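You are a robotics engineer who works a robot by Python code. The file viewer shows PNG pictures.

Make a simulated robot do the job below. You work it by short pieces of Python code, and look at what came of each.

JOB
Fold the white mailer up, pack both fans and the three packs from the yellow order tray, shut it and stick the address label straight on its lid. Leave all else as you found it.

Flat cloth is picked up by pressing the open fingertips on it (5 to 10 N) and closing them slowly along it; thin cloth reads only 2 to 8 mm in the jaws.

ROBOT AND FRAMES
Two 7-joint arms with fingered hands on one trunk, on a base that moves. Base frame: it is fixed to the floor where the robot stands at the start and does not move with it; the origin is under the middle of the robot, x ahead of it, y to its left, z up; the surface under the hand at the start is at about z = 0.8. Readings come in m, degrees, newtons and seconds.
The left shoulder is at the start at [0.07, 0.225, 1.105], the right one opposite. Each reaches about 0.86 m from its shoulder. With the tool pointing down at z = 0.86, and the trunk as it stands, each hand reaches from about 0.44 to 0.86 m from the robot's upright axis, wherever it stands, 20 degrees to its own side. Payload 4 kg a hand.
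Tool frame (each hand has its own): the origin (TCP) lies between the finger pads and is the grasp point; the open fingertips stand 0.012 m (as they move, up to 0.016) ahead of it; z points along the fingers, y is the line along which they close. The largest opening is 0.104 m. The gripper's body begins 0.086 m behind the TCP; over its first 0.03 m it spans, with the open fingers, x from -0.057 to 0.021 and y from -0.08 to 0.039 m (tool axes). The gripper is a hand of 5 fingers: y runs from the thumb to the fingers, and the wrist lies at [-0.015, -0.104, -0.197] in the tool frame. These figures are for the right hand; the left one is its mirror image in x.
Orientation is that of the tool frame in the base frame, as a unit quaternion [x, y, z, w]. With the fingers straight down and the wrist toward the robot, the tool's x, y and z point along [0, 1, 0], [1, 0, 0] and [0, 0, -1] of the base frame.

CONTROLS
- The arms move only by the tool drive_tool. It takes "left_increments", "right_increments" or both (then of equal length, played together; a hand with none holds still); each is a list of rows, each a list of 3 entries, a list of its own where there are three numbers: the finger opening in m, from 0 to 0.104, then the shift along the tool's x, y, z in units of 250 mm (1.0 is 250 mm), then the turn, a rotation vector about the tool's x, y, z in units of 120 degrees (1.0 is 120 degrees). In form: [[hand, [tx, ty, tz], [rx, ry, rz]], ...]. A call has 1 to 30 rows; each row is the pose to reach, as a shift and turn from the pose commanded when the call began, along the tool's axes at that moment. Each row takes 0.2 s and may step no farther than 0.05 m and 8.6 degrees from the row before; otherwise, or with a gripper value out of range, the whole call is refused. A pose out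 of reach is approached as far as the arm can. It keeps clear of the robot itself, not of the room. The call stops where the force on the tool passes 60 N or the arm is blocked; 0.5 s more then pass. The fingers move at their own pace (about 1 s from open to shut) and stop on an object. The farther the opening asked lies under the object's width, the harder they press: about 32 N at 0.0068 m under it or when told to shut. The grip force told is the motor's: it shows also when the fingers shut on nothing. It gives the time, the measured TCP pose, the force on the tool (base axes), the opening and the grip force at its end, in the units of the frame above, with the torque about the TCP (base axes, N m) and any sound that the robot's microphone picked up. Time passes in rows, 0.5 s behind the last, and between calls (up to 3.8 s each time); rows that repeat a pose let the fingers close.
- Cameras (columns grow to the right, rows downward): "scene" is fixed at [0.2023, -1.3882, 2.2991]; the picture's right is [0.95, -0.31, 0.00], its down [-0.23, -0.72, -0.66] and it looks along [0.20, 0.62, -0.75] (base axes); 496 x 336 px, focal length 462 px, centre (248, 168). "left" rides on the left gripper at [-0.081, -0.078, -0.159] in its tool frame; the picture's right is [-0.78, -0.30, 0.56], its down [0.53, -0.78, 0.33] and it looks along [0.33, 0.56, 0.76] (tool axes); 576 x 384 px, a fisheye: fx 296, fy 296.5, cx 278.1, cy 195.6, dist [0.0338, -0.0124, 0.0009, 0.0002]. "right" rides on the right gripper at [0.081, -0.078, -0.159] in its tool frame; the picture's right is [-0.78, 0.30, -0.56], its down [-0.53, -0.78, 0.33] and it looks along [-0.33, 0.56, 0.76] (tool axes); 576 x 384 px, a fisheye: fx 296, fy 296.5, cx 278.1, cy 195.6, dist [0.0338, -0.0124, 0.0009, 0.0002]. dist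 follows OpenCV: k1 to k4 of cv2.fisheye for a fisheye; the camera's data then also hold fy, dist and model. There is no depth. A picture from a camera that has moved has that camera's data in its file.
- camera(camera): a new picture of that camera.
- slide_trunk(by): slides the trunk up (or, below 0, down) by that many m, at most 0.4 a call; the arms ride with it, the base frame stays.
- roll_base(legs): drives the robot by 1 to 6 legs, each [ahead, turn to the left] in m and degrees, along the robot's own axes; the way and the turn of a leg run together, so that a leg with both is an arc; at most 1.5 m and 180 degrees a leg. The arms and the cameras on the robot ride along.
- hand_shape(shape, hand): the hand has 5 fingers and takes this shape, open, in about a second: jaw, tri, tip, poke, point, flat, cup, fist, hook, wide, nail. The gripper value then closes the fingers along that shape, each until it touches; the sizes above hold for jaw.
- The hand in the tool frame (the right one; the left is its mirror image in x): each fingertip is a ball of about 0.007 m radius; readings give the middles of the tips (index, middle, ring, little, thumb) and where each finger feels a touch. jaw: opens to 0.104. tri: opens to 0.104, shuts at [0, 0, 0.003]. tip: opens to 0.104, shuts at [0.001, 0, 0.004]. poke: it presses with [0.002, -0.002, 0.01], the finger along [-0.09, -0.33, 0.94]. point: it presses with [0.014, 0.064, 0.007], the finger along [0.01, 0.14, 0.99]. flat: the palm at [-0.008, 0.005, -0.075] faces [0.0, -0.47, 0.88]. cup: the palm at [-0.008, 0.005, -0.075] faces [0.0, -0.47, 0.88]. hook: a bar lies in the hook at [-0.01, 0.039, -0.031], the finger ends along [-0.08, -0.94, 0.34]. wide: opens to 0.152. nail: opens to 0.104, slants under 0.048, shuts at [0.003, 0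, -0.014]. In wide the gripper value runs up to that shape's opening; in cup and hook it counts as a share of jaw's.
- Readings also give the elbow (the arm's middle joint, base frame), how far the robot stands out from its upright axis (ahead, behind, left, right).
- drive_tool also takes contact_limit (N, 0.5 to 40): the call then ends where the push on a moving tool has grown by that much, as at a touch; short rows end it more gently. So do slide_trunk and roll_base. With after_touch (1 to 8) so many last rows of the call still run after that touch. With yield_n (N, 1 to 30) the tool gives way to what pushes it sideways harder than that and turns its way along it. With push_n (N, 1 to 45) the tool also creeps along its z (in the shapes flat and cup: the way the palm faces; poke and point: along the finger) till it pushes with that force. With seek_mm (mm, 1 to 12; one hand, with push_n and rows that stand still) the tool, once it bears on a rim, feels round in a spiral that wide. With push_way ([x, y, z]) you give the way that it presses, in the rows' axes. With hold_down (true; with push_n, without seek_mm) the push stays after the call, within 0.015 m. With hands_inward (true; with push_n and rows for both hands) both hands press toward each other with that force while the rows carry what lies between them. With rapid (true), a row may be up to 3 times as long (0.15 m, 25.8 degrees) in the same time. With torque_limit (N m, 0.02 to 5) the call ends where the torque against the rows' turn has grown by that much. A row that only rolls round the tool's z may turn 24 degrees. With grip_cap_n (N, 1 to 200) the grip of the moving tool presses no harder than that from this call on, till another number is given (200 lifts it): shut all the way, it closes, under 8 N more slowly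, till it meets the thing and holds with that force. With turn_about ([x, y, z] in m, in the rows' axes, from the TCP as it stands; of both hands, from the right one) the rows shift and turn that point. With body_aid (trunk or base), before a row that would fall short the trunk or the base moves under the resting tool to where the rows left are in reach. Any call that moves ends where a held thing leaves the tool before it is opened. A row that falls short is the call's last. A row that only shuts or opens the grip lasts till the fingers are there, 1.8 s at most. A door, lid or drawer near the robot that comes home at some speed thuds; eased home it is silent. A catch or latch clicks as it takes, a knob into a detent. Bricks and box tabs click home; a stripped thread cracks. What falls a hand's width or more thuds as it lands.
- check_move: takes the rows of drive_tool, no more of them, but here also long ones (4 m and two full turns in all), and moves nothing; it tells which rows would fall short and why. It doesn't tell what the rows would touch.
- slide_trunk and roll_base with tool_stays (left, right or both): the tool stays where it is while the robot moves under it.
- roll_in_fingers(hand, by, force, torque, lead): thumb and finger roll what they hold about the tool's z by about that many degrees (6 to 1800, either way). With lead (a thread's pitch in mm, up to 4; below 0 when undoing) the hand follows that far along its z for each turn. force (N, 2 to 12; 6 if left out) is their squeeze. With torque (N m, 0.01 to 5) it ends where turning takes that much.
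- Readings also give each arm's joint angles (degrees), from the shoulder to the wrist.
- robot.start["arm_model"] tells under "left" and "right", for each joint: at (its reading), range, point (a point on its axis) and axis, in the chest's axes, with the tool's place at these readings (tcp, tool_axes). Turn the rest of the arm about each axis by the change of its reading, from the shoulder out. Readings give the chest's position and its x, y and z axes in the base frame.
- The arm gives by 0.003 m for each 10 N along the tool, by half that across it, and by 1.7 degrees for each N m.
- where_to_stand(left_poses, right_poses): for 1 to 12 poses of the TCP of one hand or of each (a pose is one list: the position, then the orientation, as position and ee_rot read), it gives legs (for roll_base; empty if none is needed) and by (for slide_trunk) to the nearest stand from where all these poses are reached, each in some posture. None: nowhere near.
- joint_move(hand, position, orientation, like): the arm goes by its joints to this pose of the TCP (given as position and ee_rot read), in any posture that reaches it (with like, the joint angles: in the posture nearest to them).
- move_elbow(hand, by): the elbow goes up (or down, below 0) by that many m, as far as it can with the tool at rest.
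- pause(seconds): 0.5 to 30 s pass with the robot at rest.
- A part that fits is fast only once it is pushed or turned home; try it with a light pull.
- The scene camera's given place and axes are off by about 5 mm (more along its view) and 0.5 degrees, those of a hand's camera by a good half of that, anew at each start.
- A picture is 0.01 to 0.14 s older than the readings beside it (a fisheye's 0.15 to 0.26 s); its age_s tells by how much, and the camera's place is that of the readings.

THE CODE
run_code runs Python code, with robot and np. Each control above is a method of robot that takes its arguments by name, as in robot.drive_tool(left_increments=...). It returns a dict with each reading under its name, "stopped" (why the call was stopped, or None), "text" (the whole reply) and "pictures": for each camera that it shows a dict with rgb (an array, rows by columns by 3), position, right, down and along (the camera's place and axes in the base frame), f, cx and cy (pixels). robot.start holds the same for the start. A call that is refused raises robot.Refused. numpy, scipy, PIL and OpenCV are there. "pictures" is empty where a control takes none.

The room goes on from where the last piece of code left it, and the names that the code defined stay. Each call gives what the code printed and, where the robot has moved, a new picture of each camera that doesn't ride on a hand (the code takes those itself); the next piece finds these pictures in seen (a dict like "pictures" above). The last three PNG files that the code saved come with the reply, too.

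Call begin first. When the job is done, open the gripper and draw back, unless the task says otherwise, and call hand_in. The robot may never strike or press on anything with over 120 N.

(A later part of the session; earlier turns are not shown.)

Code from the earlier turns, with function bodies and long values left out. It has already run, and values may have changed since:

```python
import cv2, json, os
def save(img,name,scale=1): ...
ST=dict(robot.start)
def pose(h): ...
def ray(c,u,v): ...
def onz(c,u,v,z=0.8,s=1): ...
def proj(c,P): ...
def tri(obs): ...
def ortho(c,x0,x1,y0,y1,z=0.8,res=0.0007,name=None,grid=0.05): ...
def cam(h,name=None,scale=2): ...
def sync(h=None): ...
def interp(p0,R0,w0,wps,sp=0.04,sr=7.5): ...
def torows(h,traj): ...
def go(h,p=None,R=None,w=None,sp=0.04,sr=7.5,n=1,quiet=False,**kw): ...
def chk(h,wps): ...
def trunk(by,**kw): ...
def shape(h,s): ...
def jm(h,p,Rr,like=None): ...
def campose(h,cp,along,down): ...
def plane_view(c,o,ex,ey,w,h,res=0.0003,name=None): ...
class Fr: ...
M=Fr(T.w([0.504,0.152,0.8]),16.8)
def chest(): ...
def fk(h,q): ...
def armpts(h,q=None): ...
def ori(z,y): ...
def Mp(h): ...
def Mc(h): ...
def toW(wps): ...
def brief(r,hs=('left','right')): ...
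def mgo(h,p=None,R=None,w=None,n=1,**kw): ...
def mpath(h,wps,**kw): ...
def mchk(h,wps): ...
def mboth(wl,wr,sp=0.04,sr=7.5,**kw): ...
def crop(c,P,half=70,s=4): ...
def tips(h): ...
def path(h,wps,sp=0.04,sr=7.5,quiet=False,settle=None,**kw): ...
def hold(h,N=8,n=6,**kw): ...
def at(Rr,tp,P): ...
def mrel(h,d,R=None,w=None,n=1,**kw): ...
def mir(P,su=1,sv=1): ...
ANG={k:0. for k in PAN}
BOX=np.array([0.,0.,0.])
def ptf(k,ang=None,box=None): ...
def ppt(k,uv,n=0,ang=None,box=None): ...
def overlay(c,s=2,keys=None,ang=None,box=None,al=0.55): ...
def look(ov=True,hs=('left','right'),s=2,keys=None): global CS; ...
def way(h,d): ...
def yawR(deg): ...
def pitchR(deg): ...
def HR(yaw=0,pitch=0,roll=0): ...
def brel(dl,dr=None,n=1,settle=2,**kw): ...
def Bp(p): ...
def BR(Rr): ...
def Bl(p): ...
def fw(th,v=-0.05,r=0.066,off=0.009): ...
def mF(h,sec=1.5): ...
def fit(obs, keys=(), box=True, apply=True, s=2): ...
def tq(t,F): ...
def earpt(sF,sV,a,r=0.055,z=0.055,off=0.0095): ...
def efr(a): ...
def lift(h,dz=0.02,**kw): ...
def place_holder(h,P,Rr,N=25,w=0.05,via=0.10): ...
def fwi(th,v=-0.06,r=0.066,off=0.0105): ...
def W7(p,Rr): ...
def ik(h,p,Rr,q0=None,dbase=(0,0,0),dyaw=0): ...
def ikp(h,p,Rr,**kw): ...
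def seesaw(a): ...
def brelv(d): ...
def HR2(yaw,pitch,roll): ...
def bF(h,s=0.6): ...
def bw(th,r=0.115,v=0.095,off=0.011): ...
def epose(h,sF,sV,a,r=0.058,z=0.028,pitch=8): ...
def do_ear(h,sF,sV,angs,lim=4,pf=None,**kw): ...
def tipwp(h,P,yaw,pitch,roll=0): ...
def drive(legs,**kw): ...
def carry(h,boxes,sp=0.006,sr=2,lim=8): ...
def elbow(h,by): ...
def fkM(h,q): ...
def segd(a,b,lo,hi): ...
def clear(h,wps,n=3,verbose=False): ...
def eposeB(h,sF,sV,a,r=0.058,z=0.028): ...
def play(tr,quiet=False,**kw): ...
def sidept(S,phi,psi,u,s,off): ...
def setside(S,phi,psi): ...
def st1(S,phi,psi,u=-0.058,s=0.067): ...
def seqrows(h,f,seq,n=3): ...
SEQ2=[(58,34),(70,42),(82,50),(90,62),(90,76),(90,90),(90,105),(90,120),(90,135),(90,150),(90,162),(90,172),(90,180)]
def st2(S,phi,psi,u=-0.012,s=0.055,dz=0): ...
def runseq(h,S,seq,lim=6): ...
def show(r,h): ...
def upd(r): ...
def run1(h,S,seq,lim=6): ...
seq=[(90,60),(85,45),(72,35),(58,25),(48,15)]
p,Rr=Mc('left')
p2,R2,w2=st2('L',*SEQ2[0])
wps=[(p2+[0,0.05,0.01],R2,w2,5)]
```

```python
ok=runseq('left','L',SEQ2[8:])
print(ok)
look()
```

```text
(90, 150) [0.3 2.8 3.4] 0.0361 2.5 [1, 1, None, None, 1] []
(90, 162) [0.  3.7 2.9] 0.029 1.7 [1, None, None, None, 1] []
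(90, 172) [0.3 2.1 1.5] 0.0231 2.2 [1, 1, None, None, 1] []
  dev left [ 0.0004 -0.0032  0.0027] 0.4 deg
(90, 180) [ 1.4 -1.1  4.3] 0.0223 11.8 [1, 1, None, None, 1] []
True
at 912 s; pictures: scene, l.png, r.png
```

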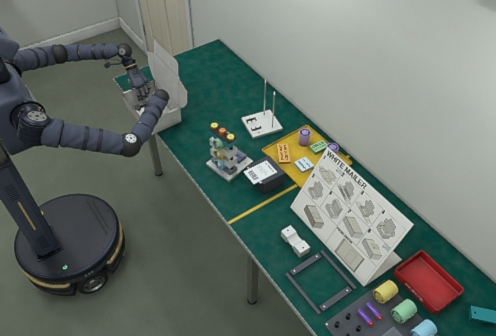

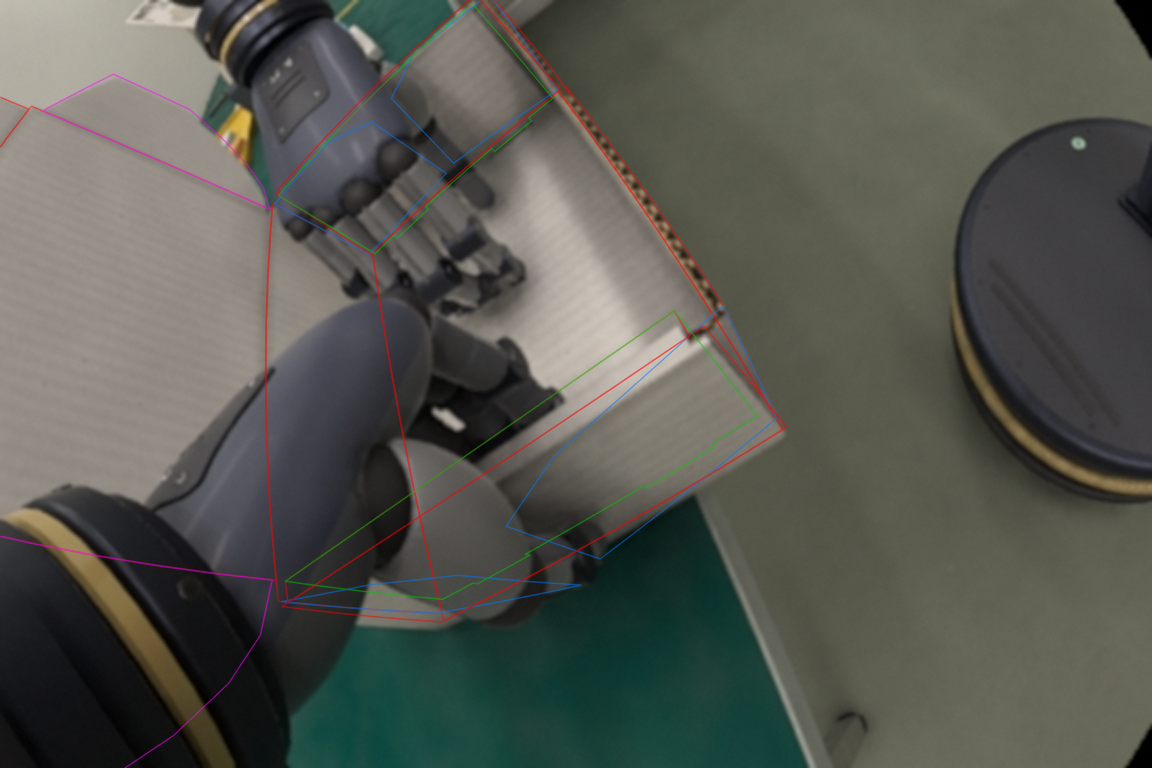

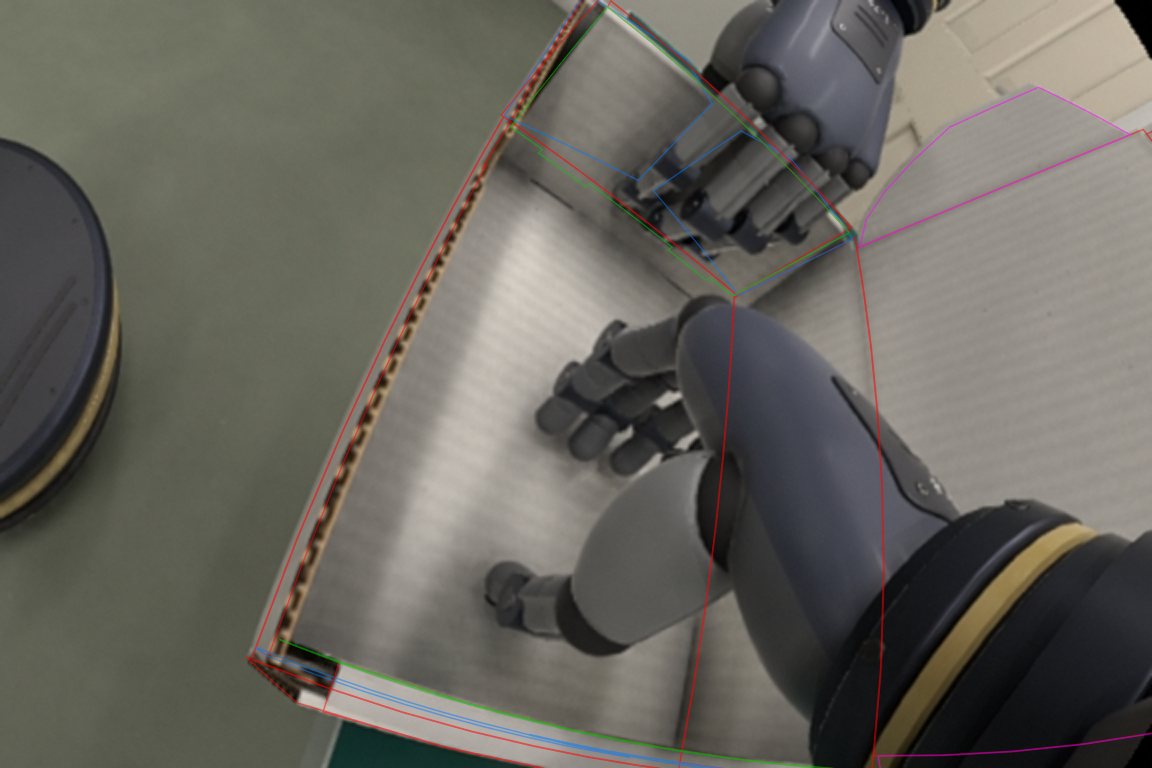

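```python
mrel('left',[0,0.001,0.002],n=2,quiet=True)
for capn in (18,25):
    r=mgo('left',None,None,0.0,n=5,grip_cap_n=capn,quiet=True)
    print(capn,ST['left_width'],ST['left_finger_force'],bF('left'),[np.round(Bl(t),4) for t in tips('left')[[0,1,2,4]]])
    if ST['left_width']<0.012: break
look()
```

```text
dev left [ 0.0005 -0.004   0.001 ] 0.4 deg
18 0.0182 18.0 [1.5 1.1 1.4] [array([-0.0194,  0.1046,  0.0309]), array([-0.0025,  0.1039,  0.0308]), array([0.0135, 0.1052, 0.0344]), array([-0.0126,  0.1337,  0.0316])]
25 0.01 25.0 [0.5 7.2 2.2] [array([-0.0192,  0.1134,  0.0308]), array([-0.0021,  0.1127,  0.0312]), array([0.0131, 0.1122, 0.0334]), array([-0.0135,  0.1326,  0.0321])]
at 917 s; pictures: scene, l.png, r.png
```

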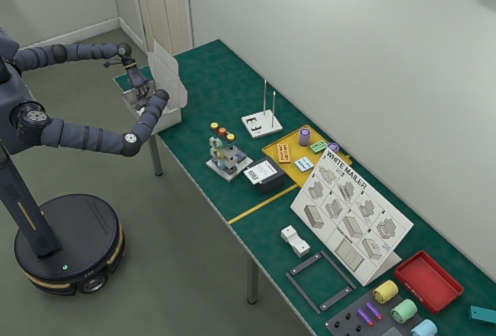

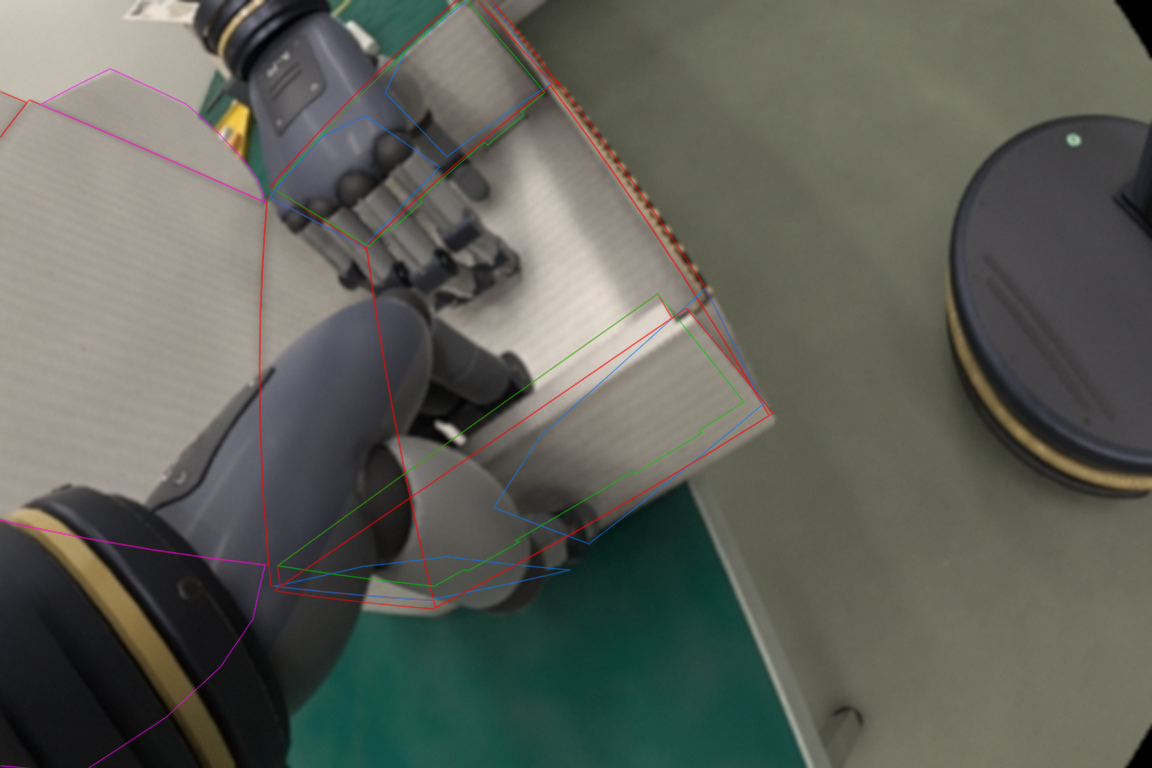

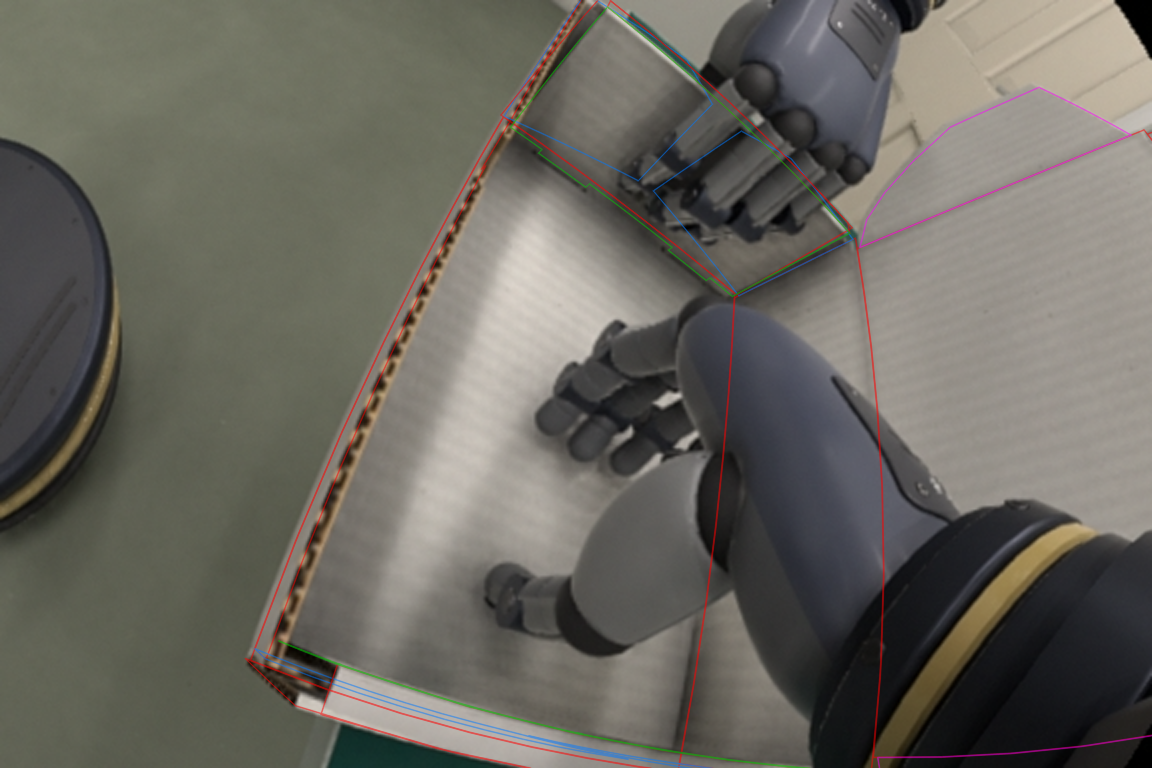

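```python
mrel('left',[0,0.002,0],n=3,quiet=True); print(ST['left_width'],bF('left'),ST['text'][-300:])
for i in range(2): mgo('left',None,None,0.035,n=4,quiet=True)
sync('left'); p,Rr=Mc('left')
mpath('left',[(p+[0,0,0.10],Rr,0.035)],sp=0.012,quiet=True,contact_limit=5)
ANG.update(eFL=90,eBL=90,F=88)
look(False)
c=CS['right']; save(cv2.resize(c['rgb'][0:180,220:460],None,fx=5,fy=5,interpolation=cv2.INTER_CUBIC),'x.png')
```

```text
0.0103 [-0.4  3.   1.6] right_elbow: [0.1451, -0.0778, 1.0247]
trunk travel left (down, up): [-0.646, 0.294]
robot x, y, heading: [-0.2909, 0.1676, 17.7]
stands out: [0.641, 0.27, 0.455, 0.446]
chest position: [-0.2926, 0.1694, 1.1501]
chest axes: [[0.9527, 0.304, 0.0029], [-0.304, 0.9527, -0.0008], [-0.003, -0.0001, 1.0]]
at 927 s; pictures: scene, l.png, r.png, x.png
```

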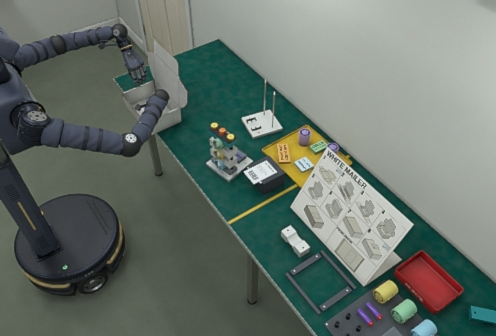

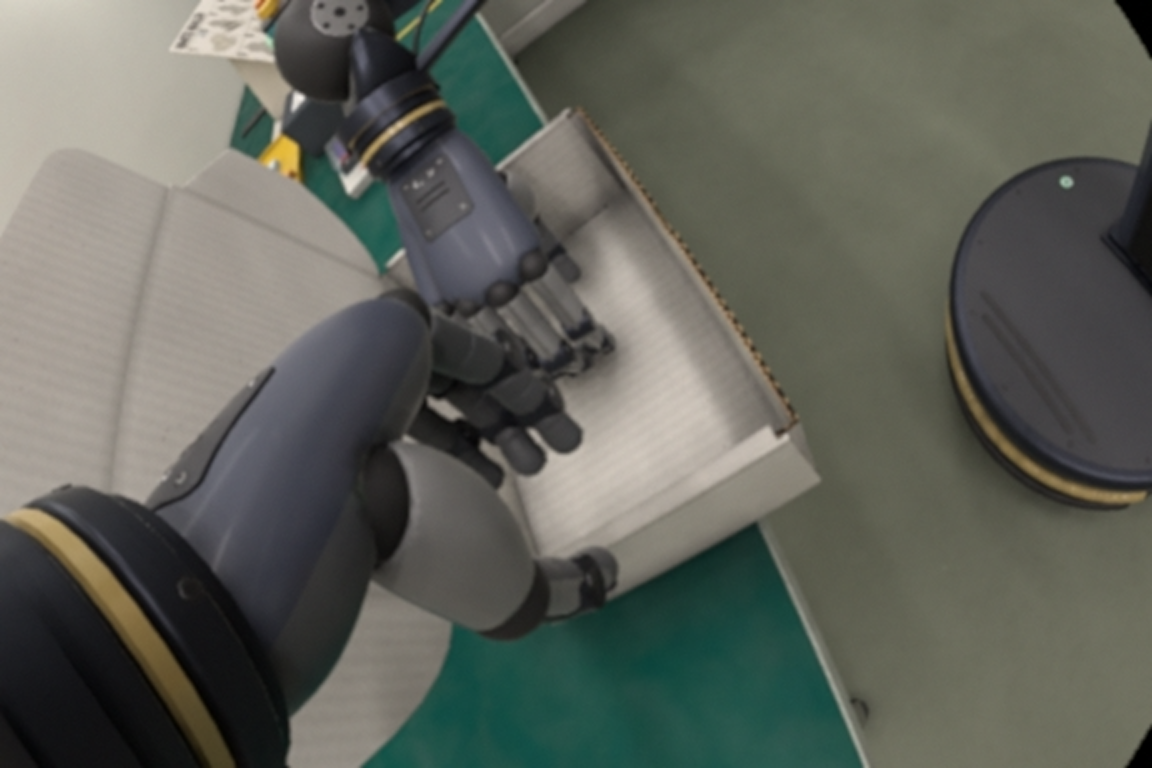

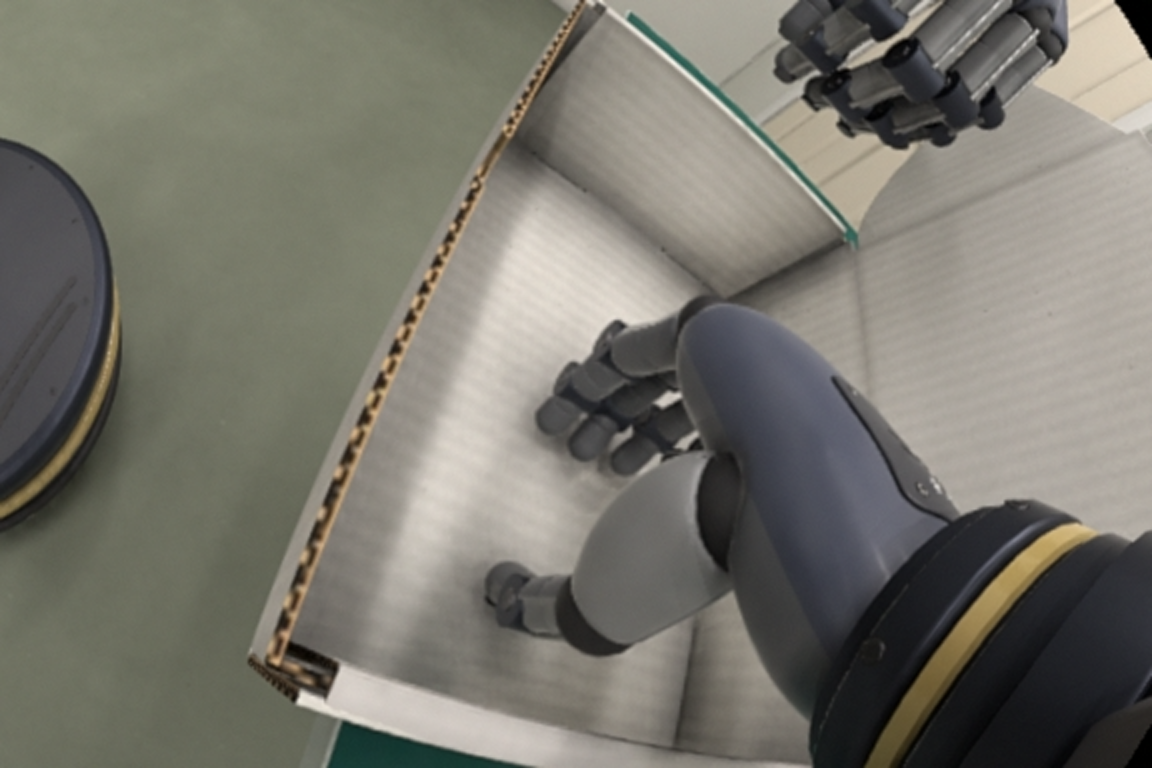

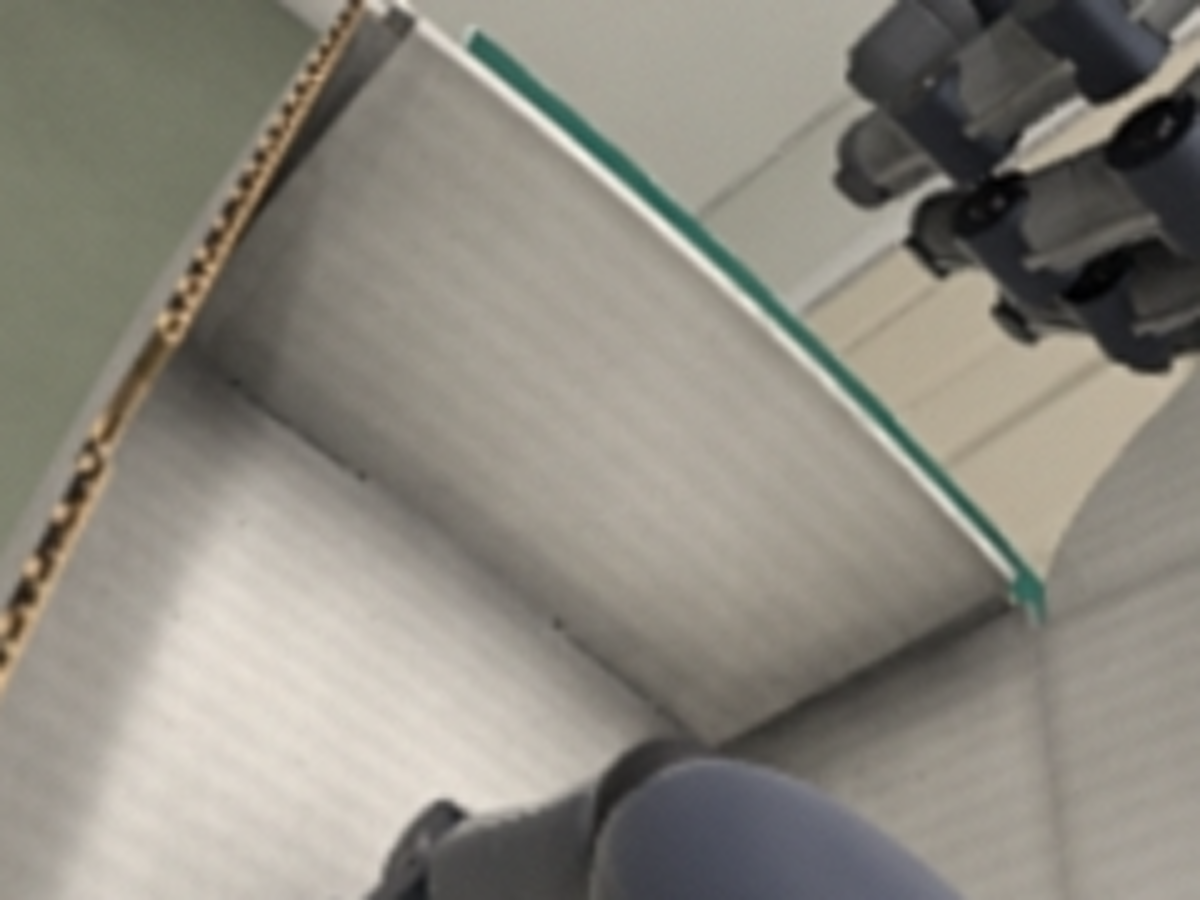

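```python
lift('right',0.03)
RR=HR(90,0); RL=HR(-90,0)
wr=[(Bp([-0.012,-0.05,0.125]),BR(HR(85,0)),0.035),(Bp([0.0,-0.1205,0.125]),BR(RR),0.035),(Bp([0.0,-0.1205,0.045]),BR(RR),0.035)]
wl=[(Bp([0.0,0.1225,0.125]),BR(RL),0.035),(Bp([0.0,0.1225,0.045]),BR(RL),0.035)]
a=mchk('right',wr+[(Bp([0.0,-0.1205,0.05])+[0.09,0,0],RR,0.035)]); b=mchk('left',wl+[(Bp([0.0,0.1225,0.05])+[0.09,0,0],RL,0.035)])
mpath('right',wr[:2],sp=0.02,quiet=True); mpath('left',wl[:1],sp=0.02,quiet=True)
look()
```

```text
dev right [ 0.001  -0.0029 -0.0156] 0.8 deg
right every row is in reach
left every row is in reach
at 932 s; pictures: scene, l.png, r.png
```

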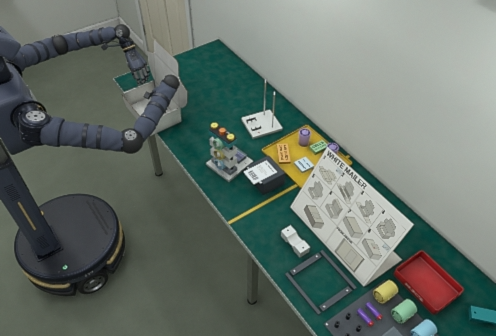

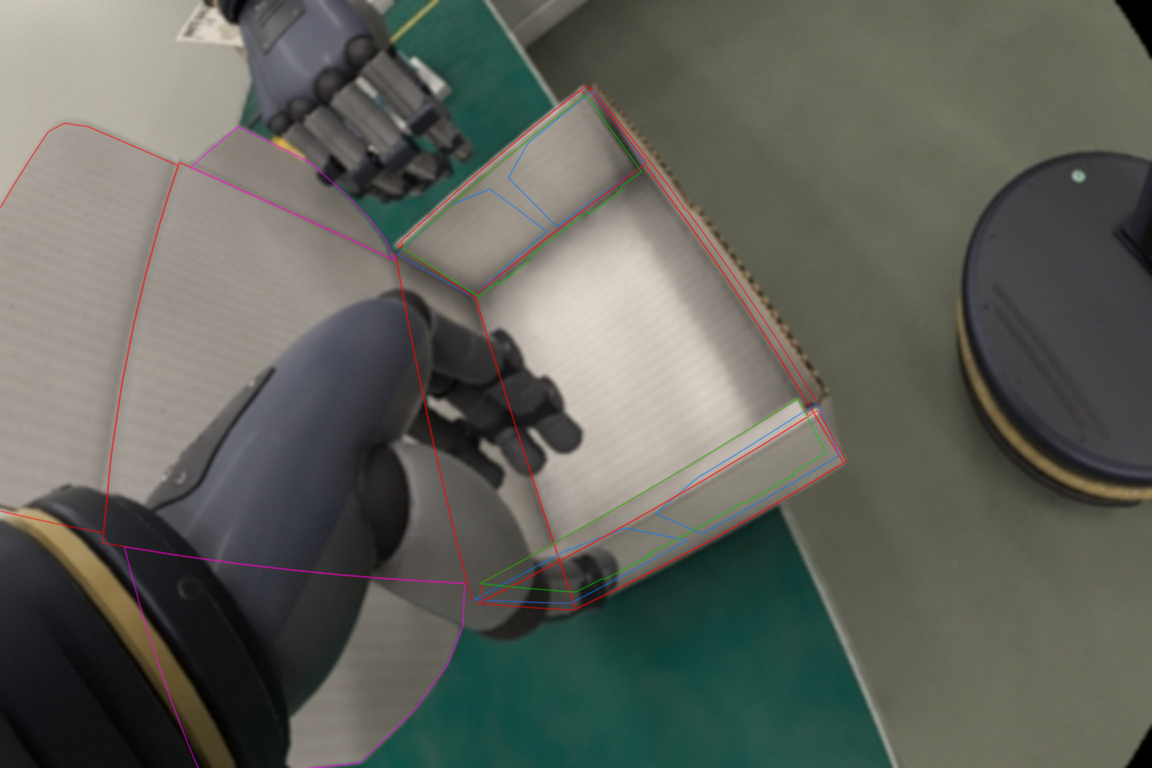

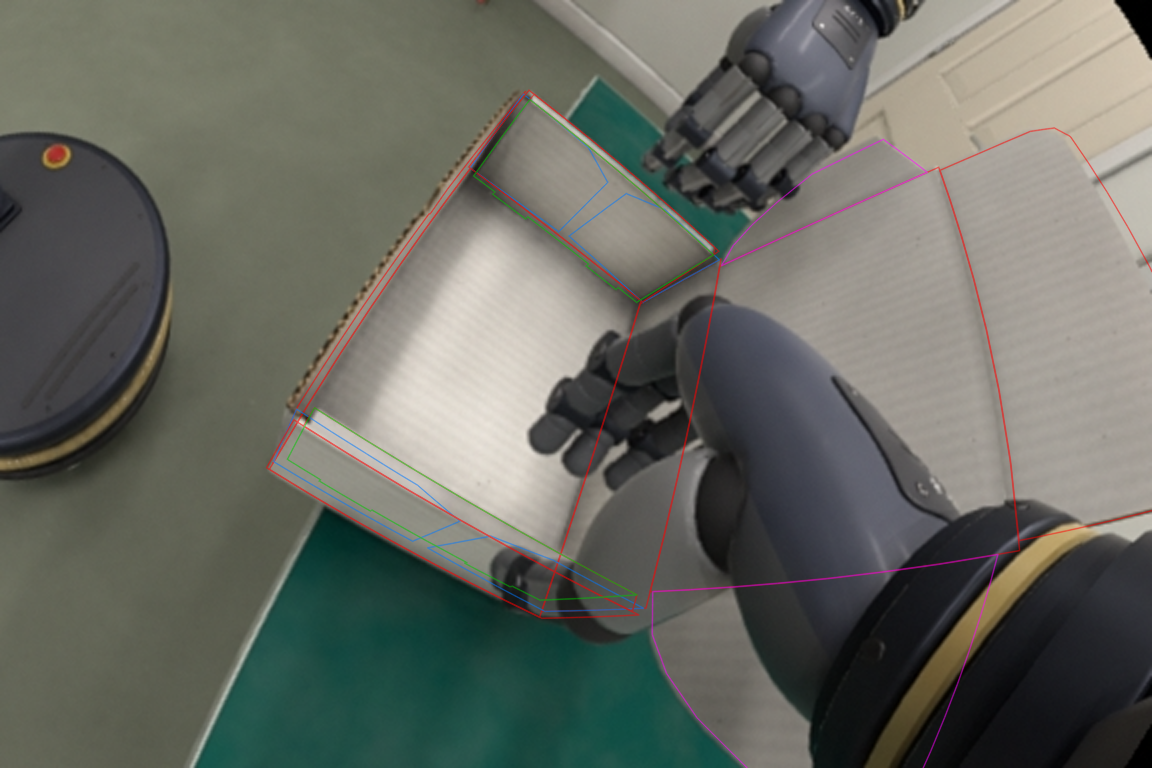

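```python
ANG['F']=85.5
r=mboth(wl[1:],wr[2:],sp=0.01,contact_limit=5,quiet=True)
if not r['stopped']:
    r=mboth([(None,None,0.0,6)],[(None,None,0.0,6)],grip_cap_n=12,quiet=True)
    print(ST['left_width'],ST['right_width'],bF('left'),bF('right'))
    r=brel(np.array([0,0,0.007]),n=3,quiet=True); print(bF('left'),bF('right'))
    pl,Rl=Mc('left'); pr,Rr=Mc('right')
    d=np.array([0.09,0,0])
    r=mboth([(pl+d+[0.002,0,0],yawR(-1)*Rl,None,10)],[(pr+d-[0.002,0,0],yawR(-1)*Rr,None,10)],sp=0.01,contact_limit=8)
    BOX[0]+=0.09; BOX[2]-=1
    r=brel(np.array([0,0,-0.0075]),n=4,quiet=True); print(bF('left'),bF('right'))
look()
```

```text
!! heard: click, click
0.0036 0.0043 [-0.1 -1.8  0.6] [0.6 2.3 0.4]
[-0.2 -1.1 -0.5] [ 0.3  1.1 -0.8]
t=945.5 stopped=None
  left pM=[-0.0543  0.2001  0.0517] FM=[ 1.3 -3.   0.2] MM=[ 0.   0.  -0.1] w=0.0033 g=11.8 q=[ 75   8 -60  24  95 -81 -82]
  right pM=[-0.0537 -0.0432  0.0505] FM=[-0.4  2.1 -0.3] MM=[-0.06  0.01  0.16] w=0.0041 g=12.5 q=[ 74  16 -66  31 102 -80 -81]
  > left_touch: [[-0.0058, 0.0029, 0.0044], [0.01, 0.0034, 0.0031], [0.0275, 0.003, -0.0005], [0.0431, 0.0019, -0.0121], [-0.0006, -0.0068, 0.0025]]
  > right_touch: [[0.0043, 0.0037, 0.0042], [-0.0113, 0.0034, 0.0028], [-0.0274, 0.0035, -0.0002], [-0.0435, 0.0035, -0.0114], [0.0, -0.0052, 0.0029]]
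[-0.9 -0.8  2.7] [0.7 0.7 0.3]
at 948 s; pictures: scene, l.png, r.png
```

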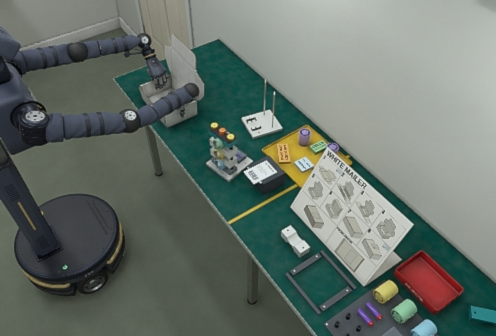

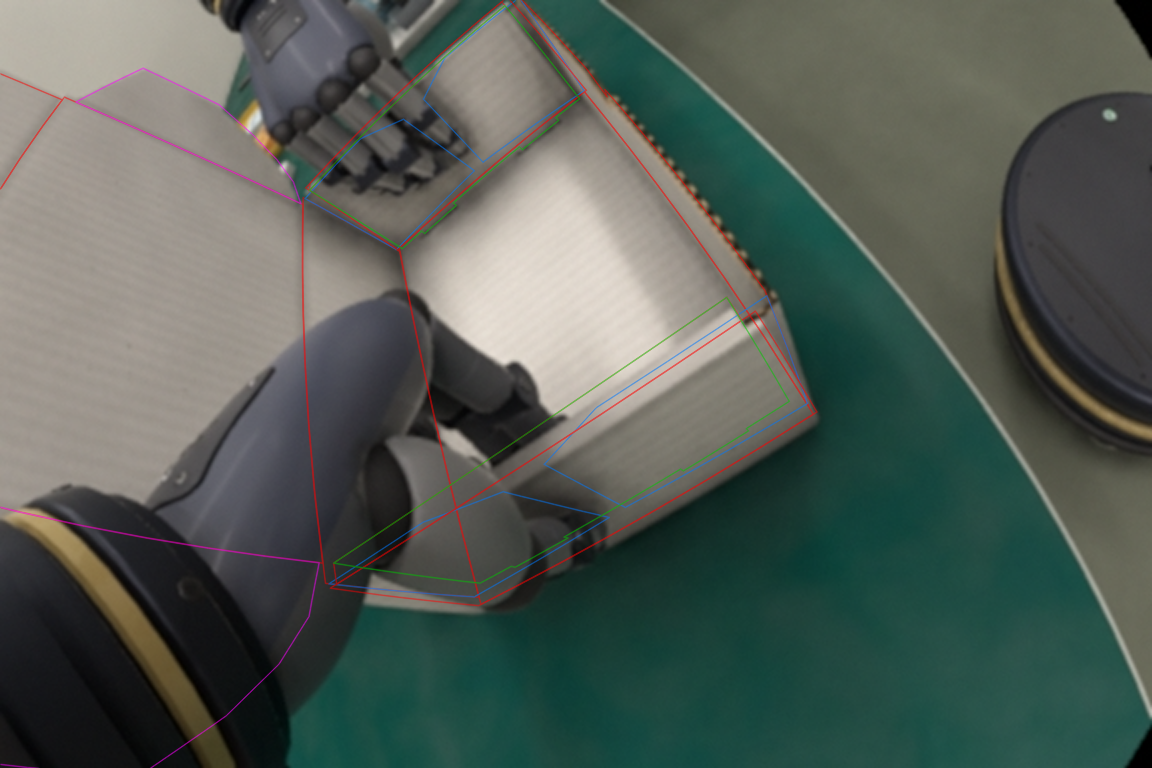

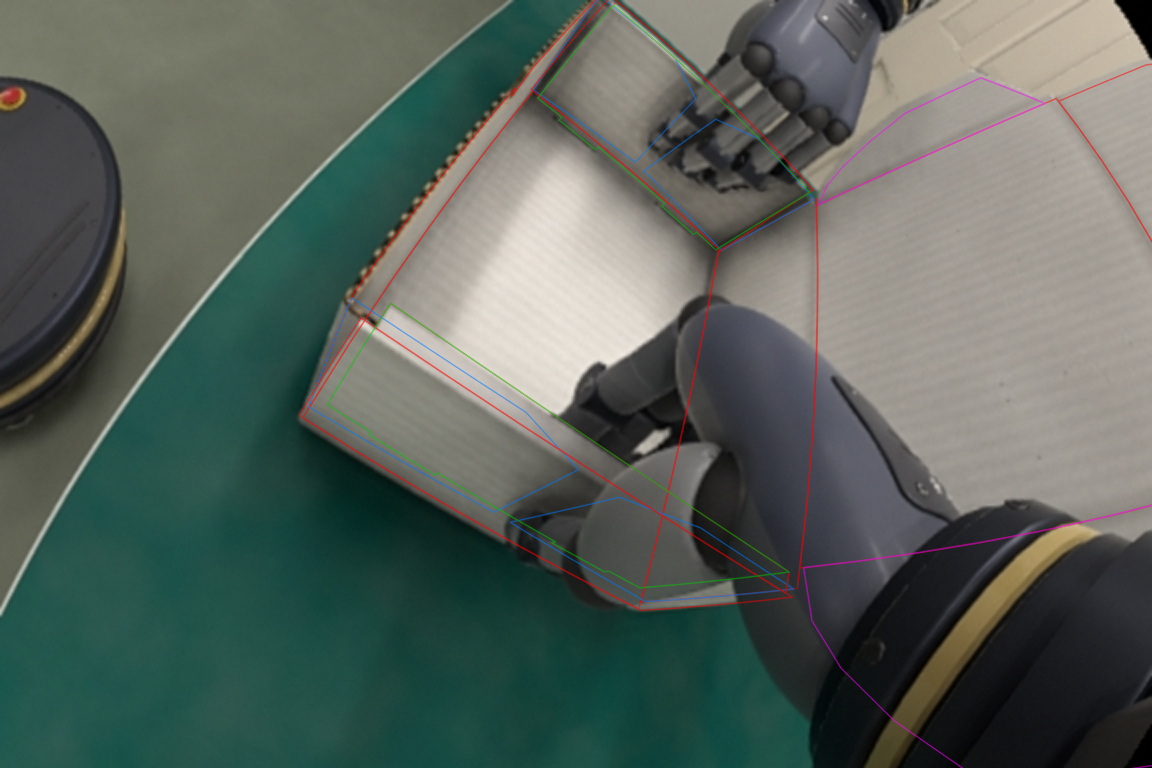

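```python
for h in ('left','right'):
    r=mgo(h,None,None,0.0,n=4,grip_cap_n=25,quiet=True); print(h,'25N',ST[h+'_width'],ST[h+'_finger_force'])
for i in range(2): mboth([(None,None,0.03,4)],[(None,None,0.03,4)],quiet=True)
sync()
c0=look(False)
for h,v in (('left',0.1225),('right',-0.1205)):
    Rr=Mc(h)[1]
    for u in (-0.04,0.012):
        wp=[(Bp([u,v,0.03]),Rr,0.03)]
        if mchk(h,wp):
            mpath(h,wp,sp=0.01,quiet=True,contact_limit=5)
            r=mgo(h,None,None,0.0,n=6,grip_cap_n=20,quiet=True); print(h,u,ST[h+'_width'],ST[h+'_finger_force'],bF(h))
            for i in range(2): mgo(h,None,None,0.03,n=3,quiet=True)
            sync(h)
```

```text
left 25N 0.0008 25.0
right 25N 0.0026 25.1
left every row is in reach
left -0.04 0.0006 20.5 [-0.7 -0.   1.2]
left left hand would fall short: row 1 (row 1: the arm is stretched; short by 0.008 m and 0.0 degrees; the last pose is in reach with the trunk moved by -0.05 m; with body_aid the robot looks for a place from which the rows are in reach)
right every row is in reach
right -0.04 0.0043 19.7 [-0.   0.4  0. ]
right every row is in reach
right 0.012 0.0012 20.0 [-0.3 -0.4 -0.3]
at 982 s; pictures: scene, l.png, r.png
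```

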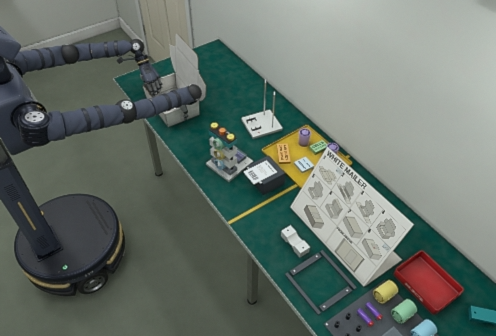

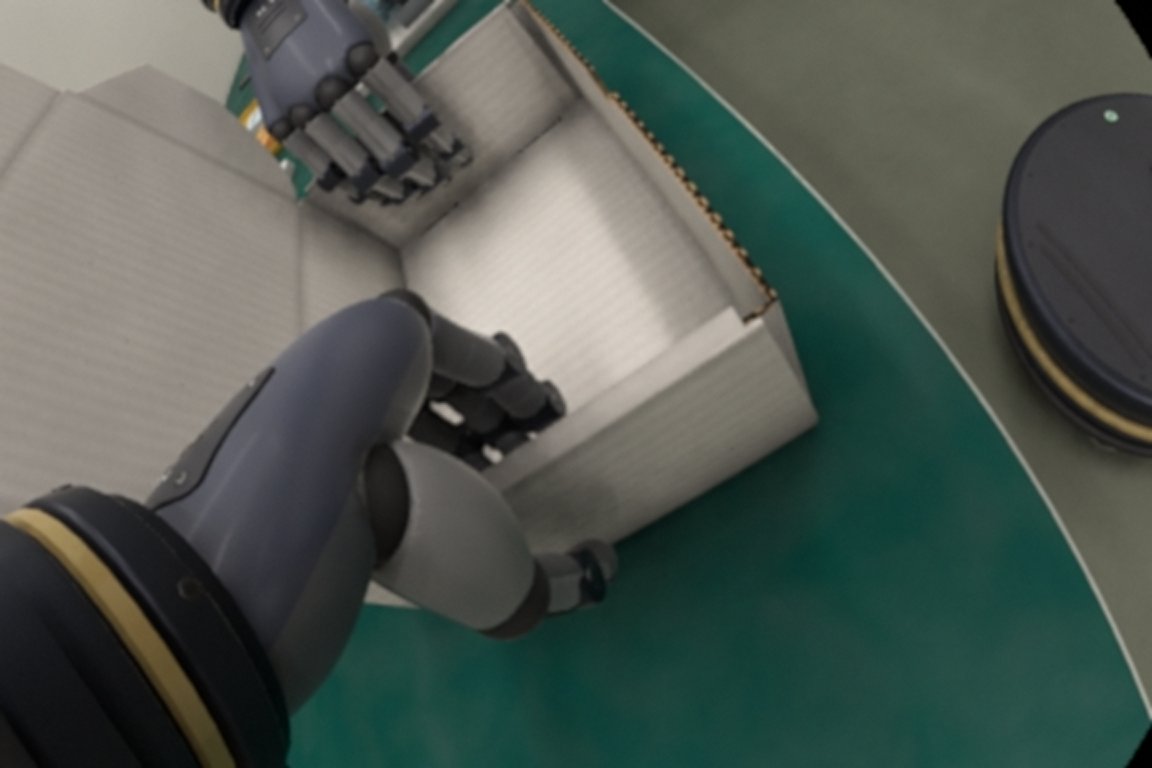

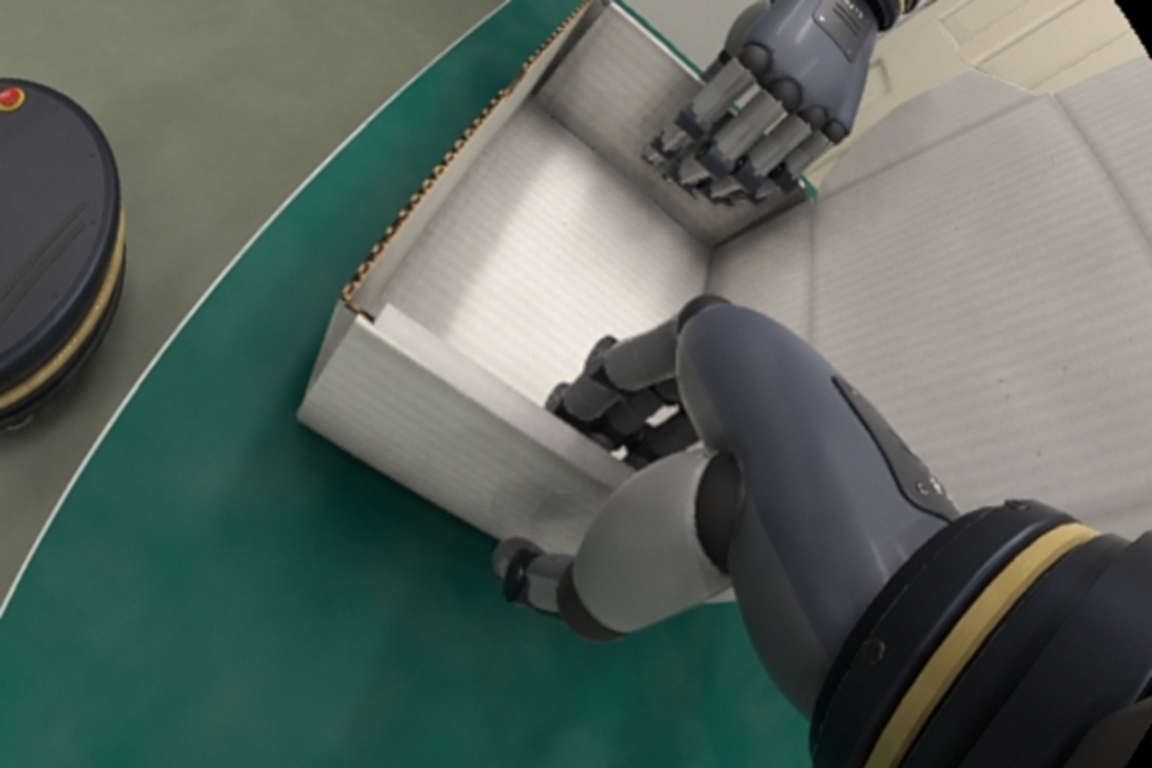

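```python
sync()
pl,Rl=Mc('left'); pr,Rr=Mc('right')
mboth([(pl+[-0.01,0,0.11],Rl,0.03)],[(pr+[-0.02,0,0.11],Rr,0.03)],sp=0.012,quiet=True,contact_limit=5)
look()
trunk(0.14)
wl=[(np.array([-0.27,0.30,0.33]),HR(-45,10),0.05)]; wr=[(np.array([-0.27,-0.12,0.33]),HR(45,10),0.05)]
if mchk('left',wl) and mchk('right',wr): mboth(wl,wr,sp=0.03,sr=6)
```

```text
t=989.4 stopped=None
  left pM=[-0.1031  0.2013  0.2795] FM=[ 0.4 -0.1  0.3] MM=[ 0.01  0.03 -0.01] w=0.0306 g=0.0 q=[ 75  24 -61  59  98 -83 -60]
  right pM=[-0.061  -0.0419  0.279 ] FM=[-0.5  0.1  0.8] MM=[-0.   -0.01  0.01] w=0.0278 g=0.2 q=[ 81  21 -67  42 105 -84 -71]
left every row is in reach
right every row is in reach
t=992.2 stopped=None
  left pM=[-0.2709  0.299   0.329 ] FM=[-0.  -0.4 -0.5] MM=[0.   0.01 0.02] w=0.0495 g=0.0 q=[ 56  72 -50 127  83 -55   6]
  right pM=[-0.2722 -0.1207  0.331 ] FM=[-0.2  0.1  0.5] MM=[ 0.05  0.02 -0.05] w=0.0485 g=0.0 q=[ 65  78 -60 129  84 -51   8]
at 992 s; pictures: scene, l.png, r.png
```

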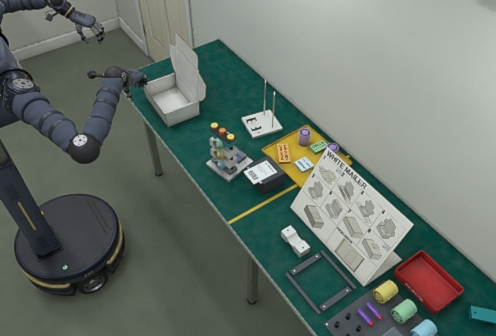

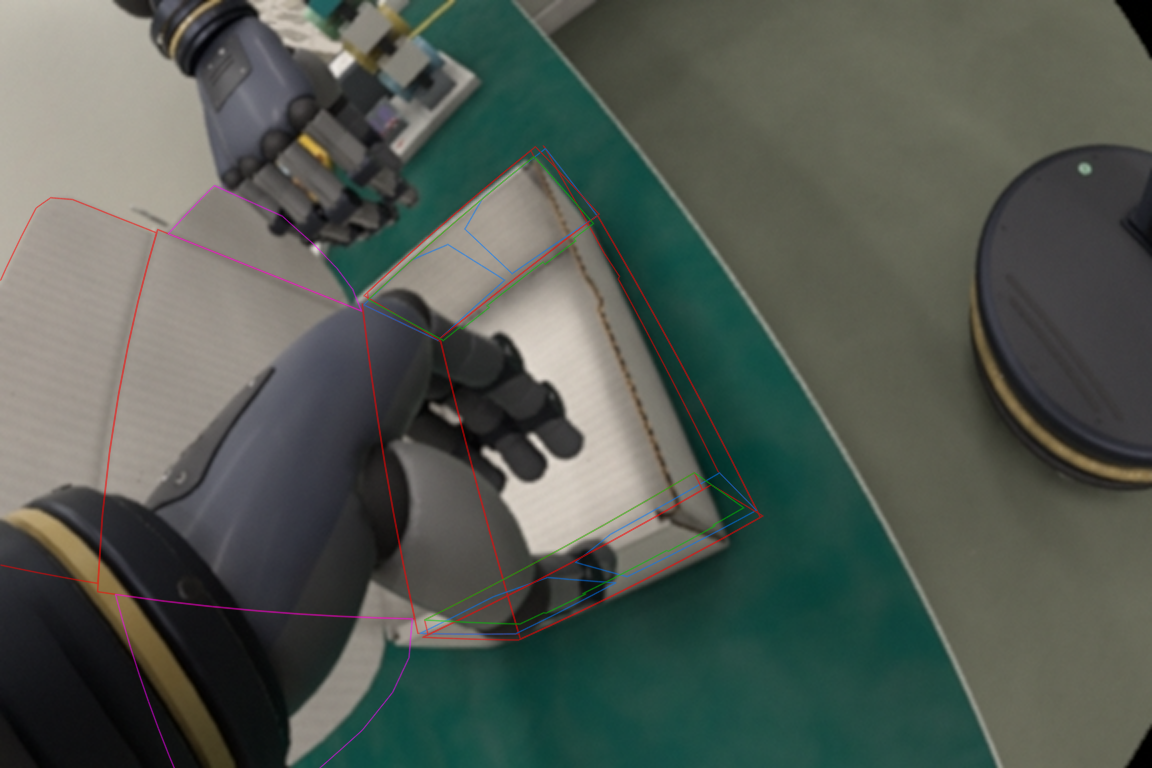

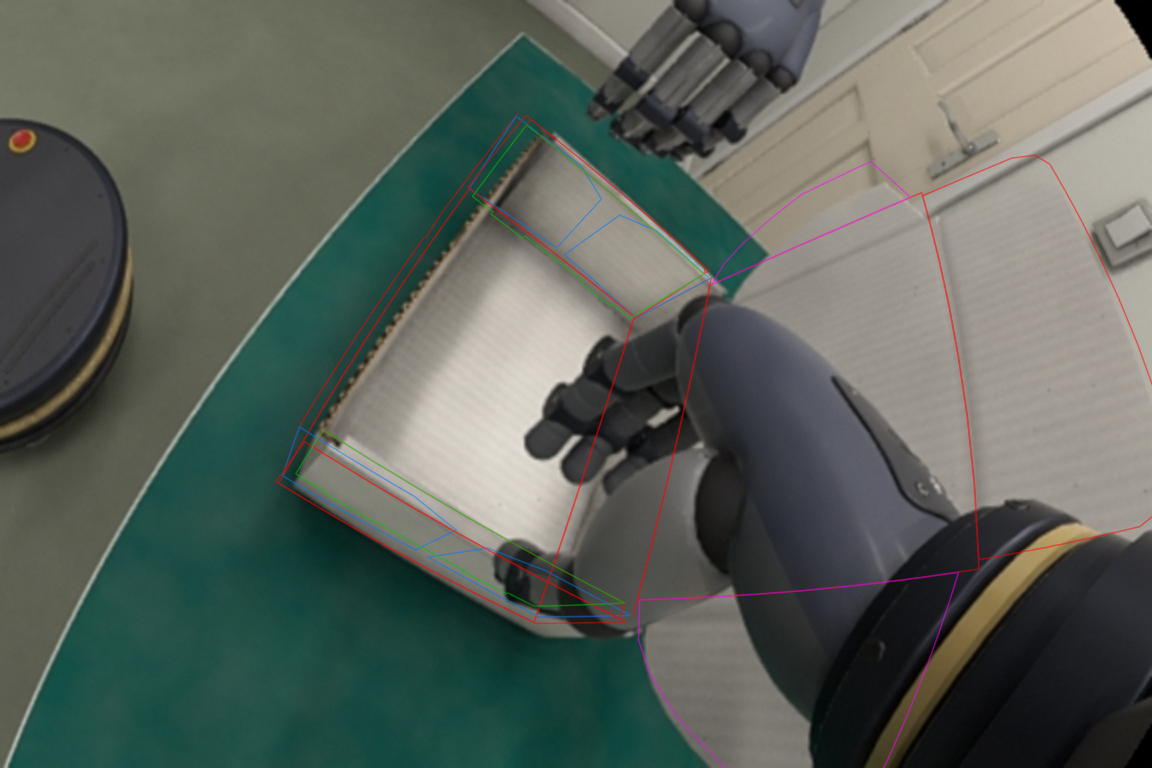

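```python
cl,cr=CS['left'],CS['right']
fit([(cl,'base',(-0.0805,0.124),(729,544)),(cr,'base',(-0.0805,-0.124),(297,488)),(cr,'base',(0.0805,-0.124),(540,635)),(cl,'F',(-0.1605,0.1205),(680,510)),(cl,'F',(-0.1605,-0.1205),(533,163)),(cr,'F',(-0.1605,-0.1205),(322,436)),(cr,'F',(-0.1605,0.1205),(541,138))],keys=('F',))
print(M.l(ST['left_elbow']),M.l(ST['right_elbow']),ST['stands out'])
def baseM():
    x,y,hd=ST['robot x, y, heading']; return M.l([x,y,0.8])[:2],hd-16.8
def legs_to(P,hd):
    b,h0=baseM(); d=np.array(P)-b; a=np.degrees(np.arctan2(d[1],d[0])); L=float(np.linalg.norm(d))
    wrap=lambda x:(x+180)%360-180
    if abs(wrap(a-h0))>100: a=wrap(a+180); L=-L
    return [[0,float(wrap(a-h0))],[L,0],[0,float(wrap(hd-a))]]
lg=legs_to((-0.485,-0.30),20); print(lg)
drive(lg)
look(False)
```

```text
box [-0.0391  0.0761 -2.6294] {'F': np.float64(86.0)} res [-1. -3. -0. -1.  3. -1. -5. -6. -0. -5.  4. -5.  4. -7.]
[-0.566   0.626   0.4414] [-0.5697 -0.4513  0.4652] [0.528, 0.27, 0.61, 0.616]
[[0, -58.32497685328707], [0.45954971271396855, 0], [0, 77.42497685328703]]
t=1000.9 stopped=None
  left pM=[-0.1157  0.0549  0.3304] FM=[0.3 0.5 0.5] MM=[0.   0.   0.02] w=0.0495 g=0.0 q=[ 56  72 -49 127  83 -56   6]
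  right pM=[ 0.0194 -0.3435  0.3322] FM=[ 0.1  0.6 -0.1] MM=[ 0.    0.   -0.02] w=0.0485 g=0.1 q=[ 65  78 -60 129  84 -51   8]
base in M [-0.4807 -0.2925] 20.1
at 1001 s; pictures: scene, l.png, r.png
```

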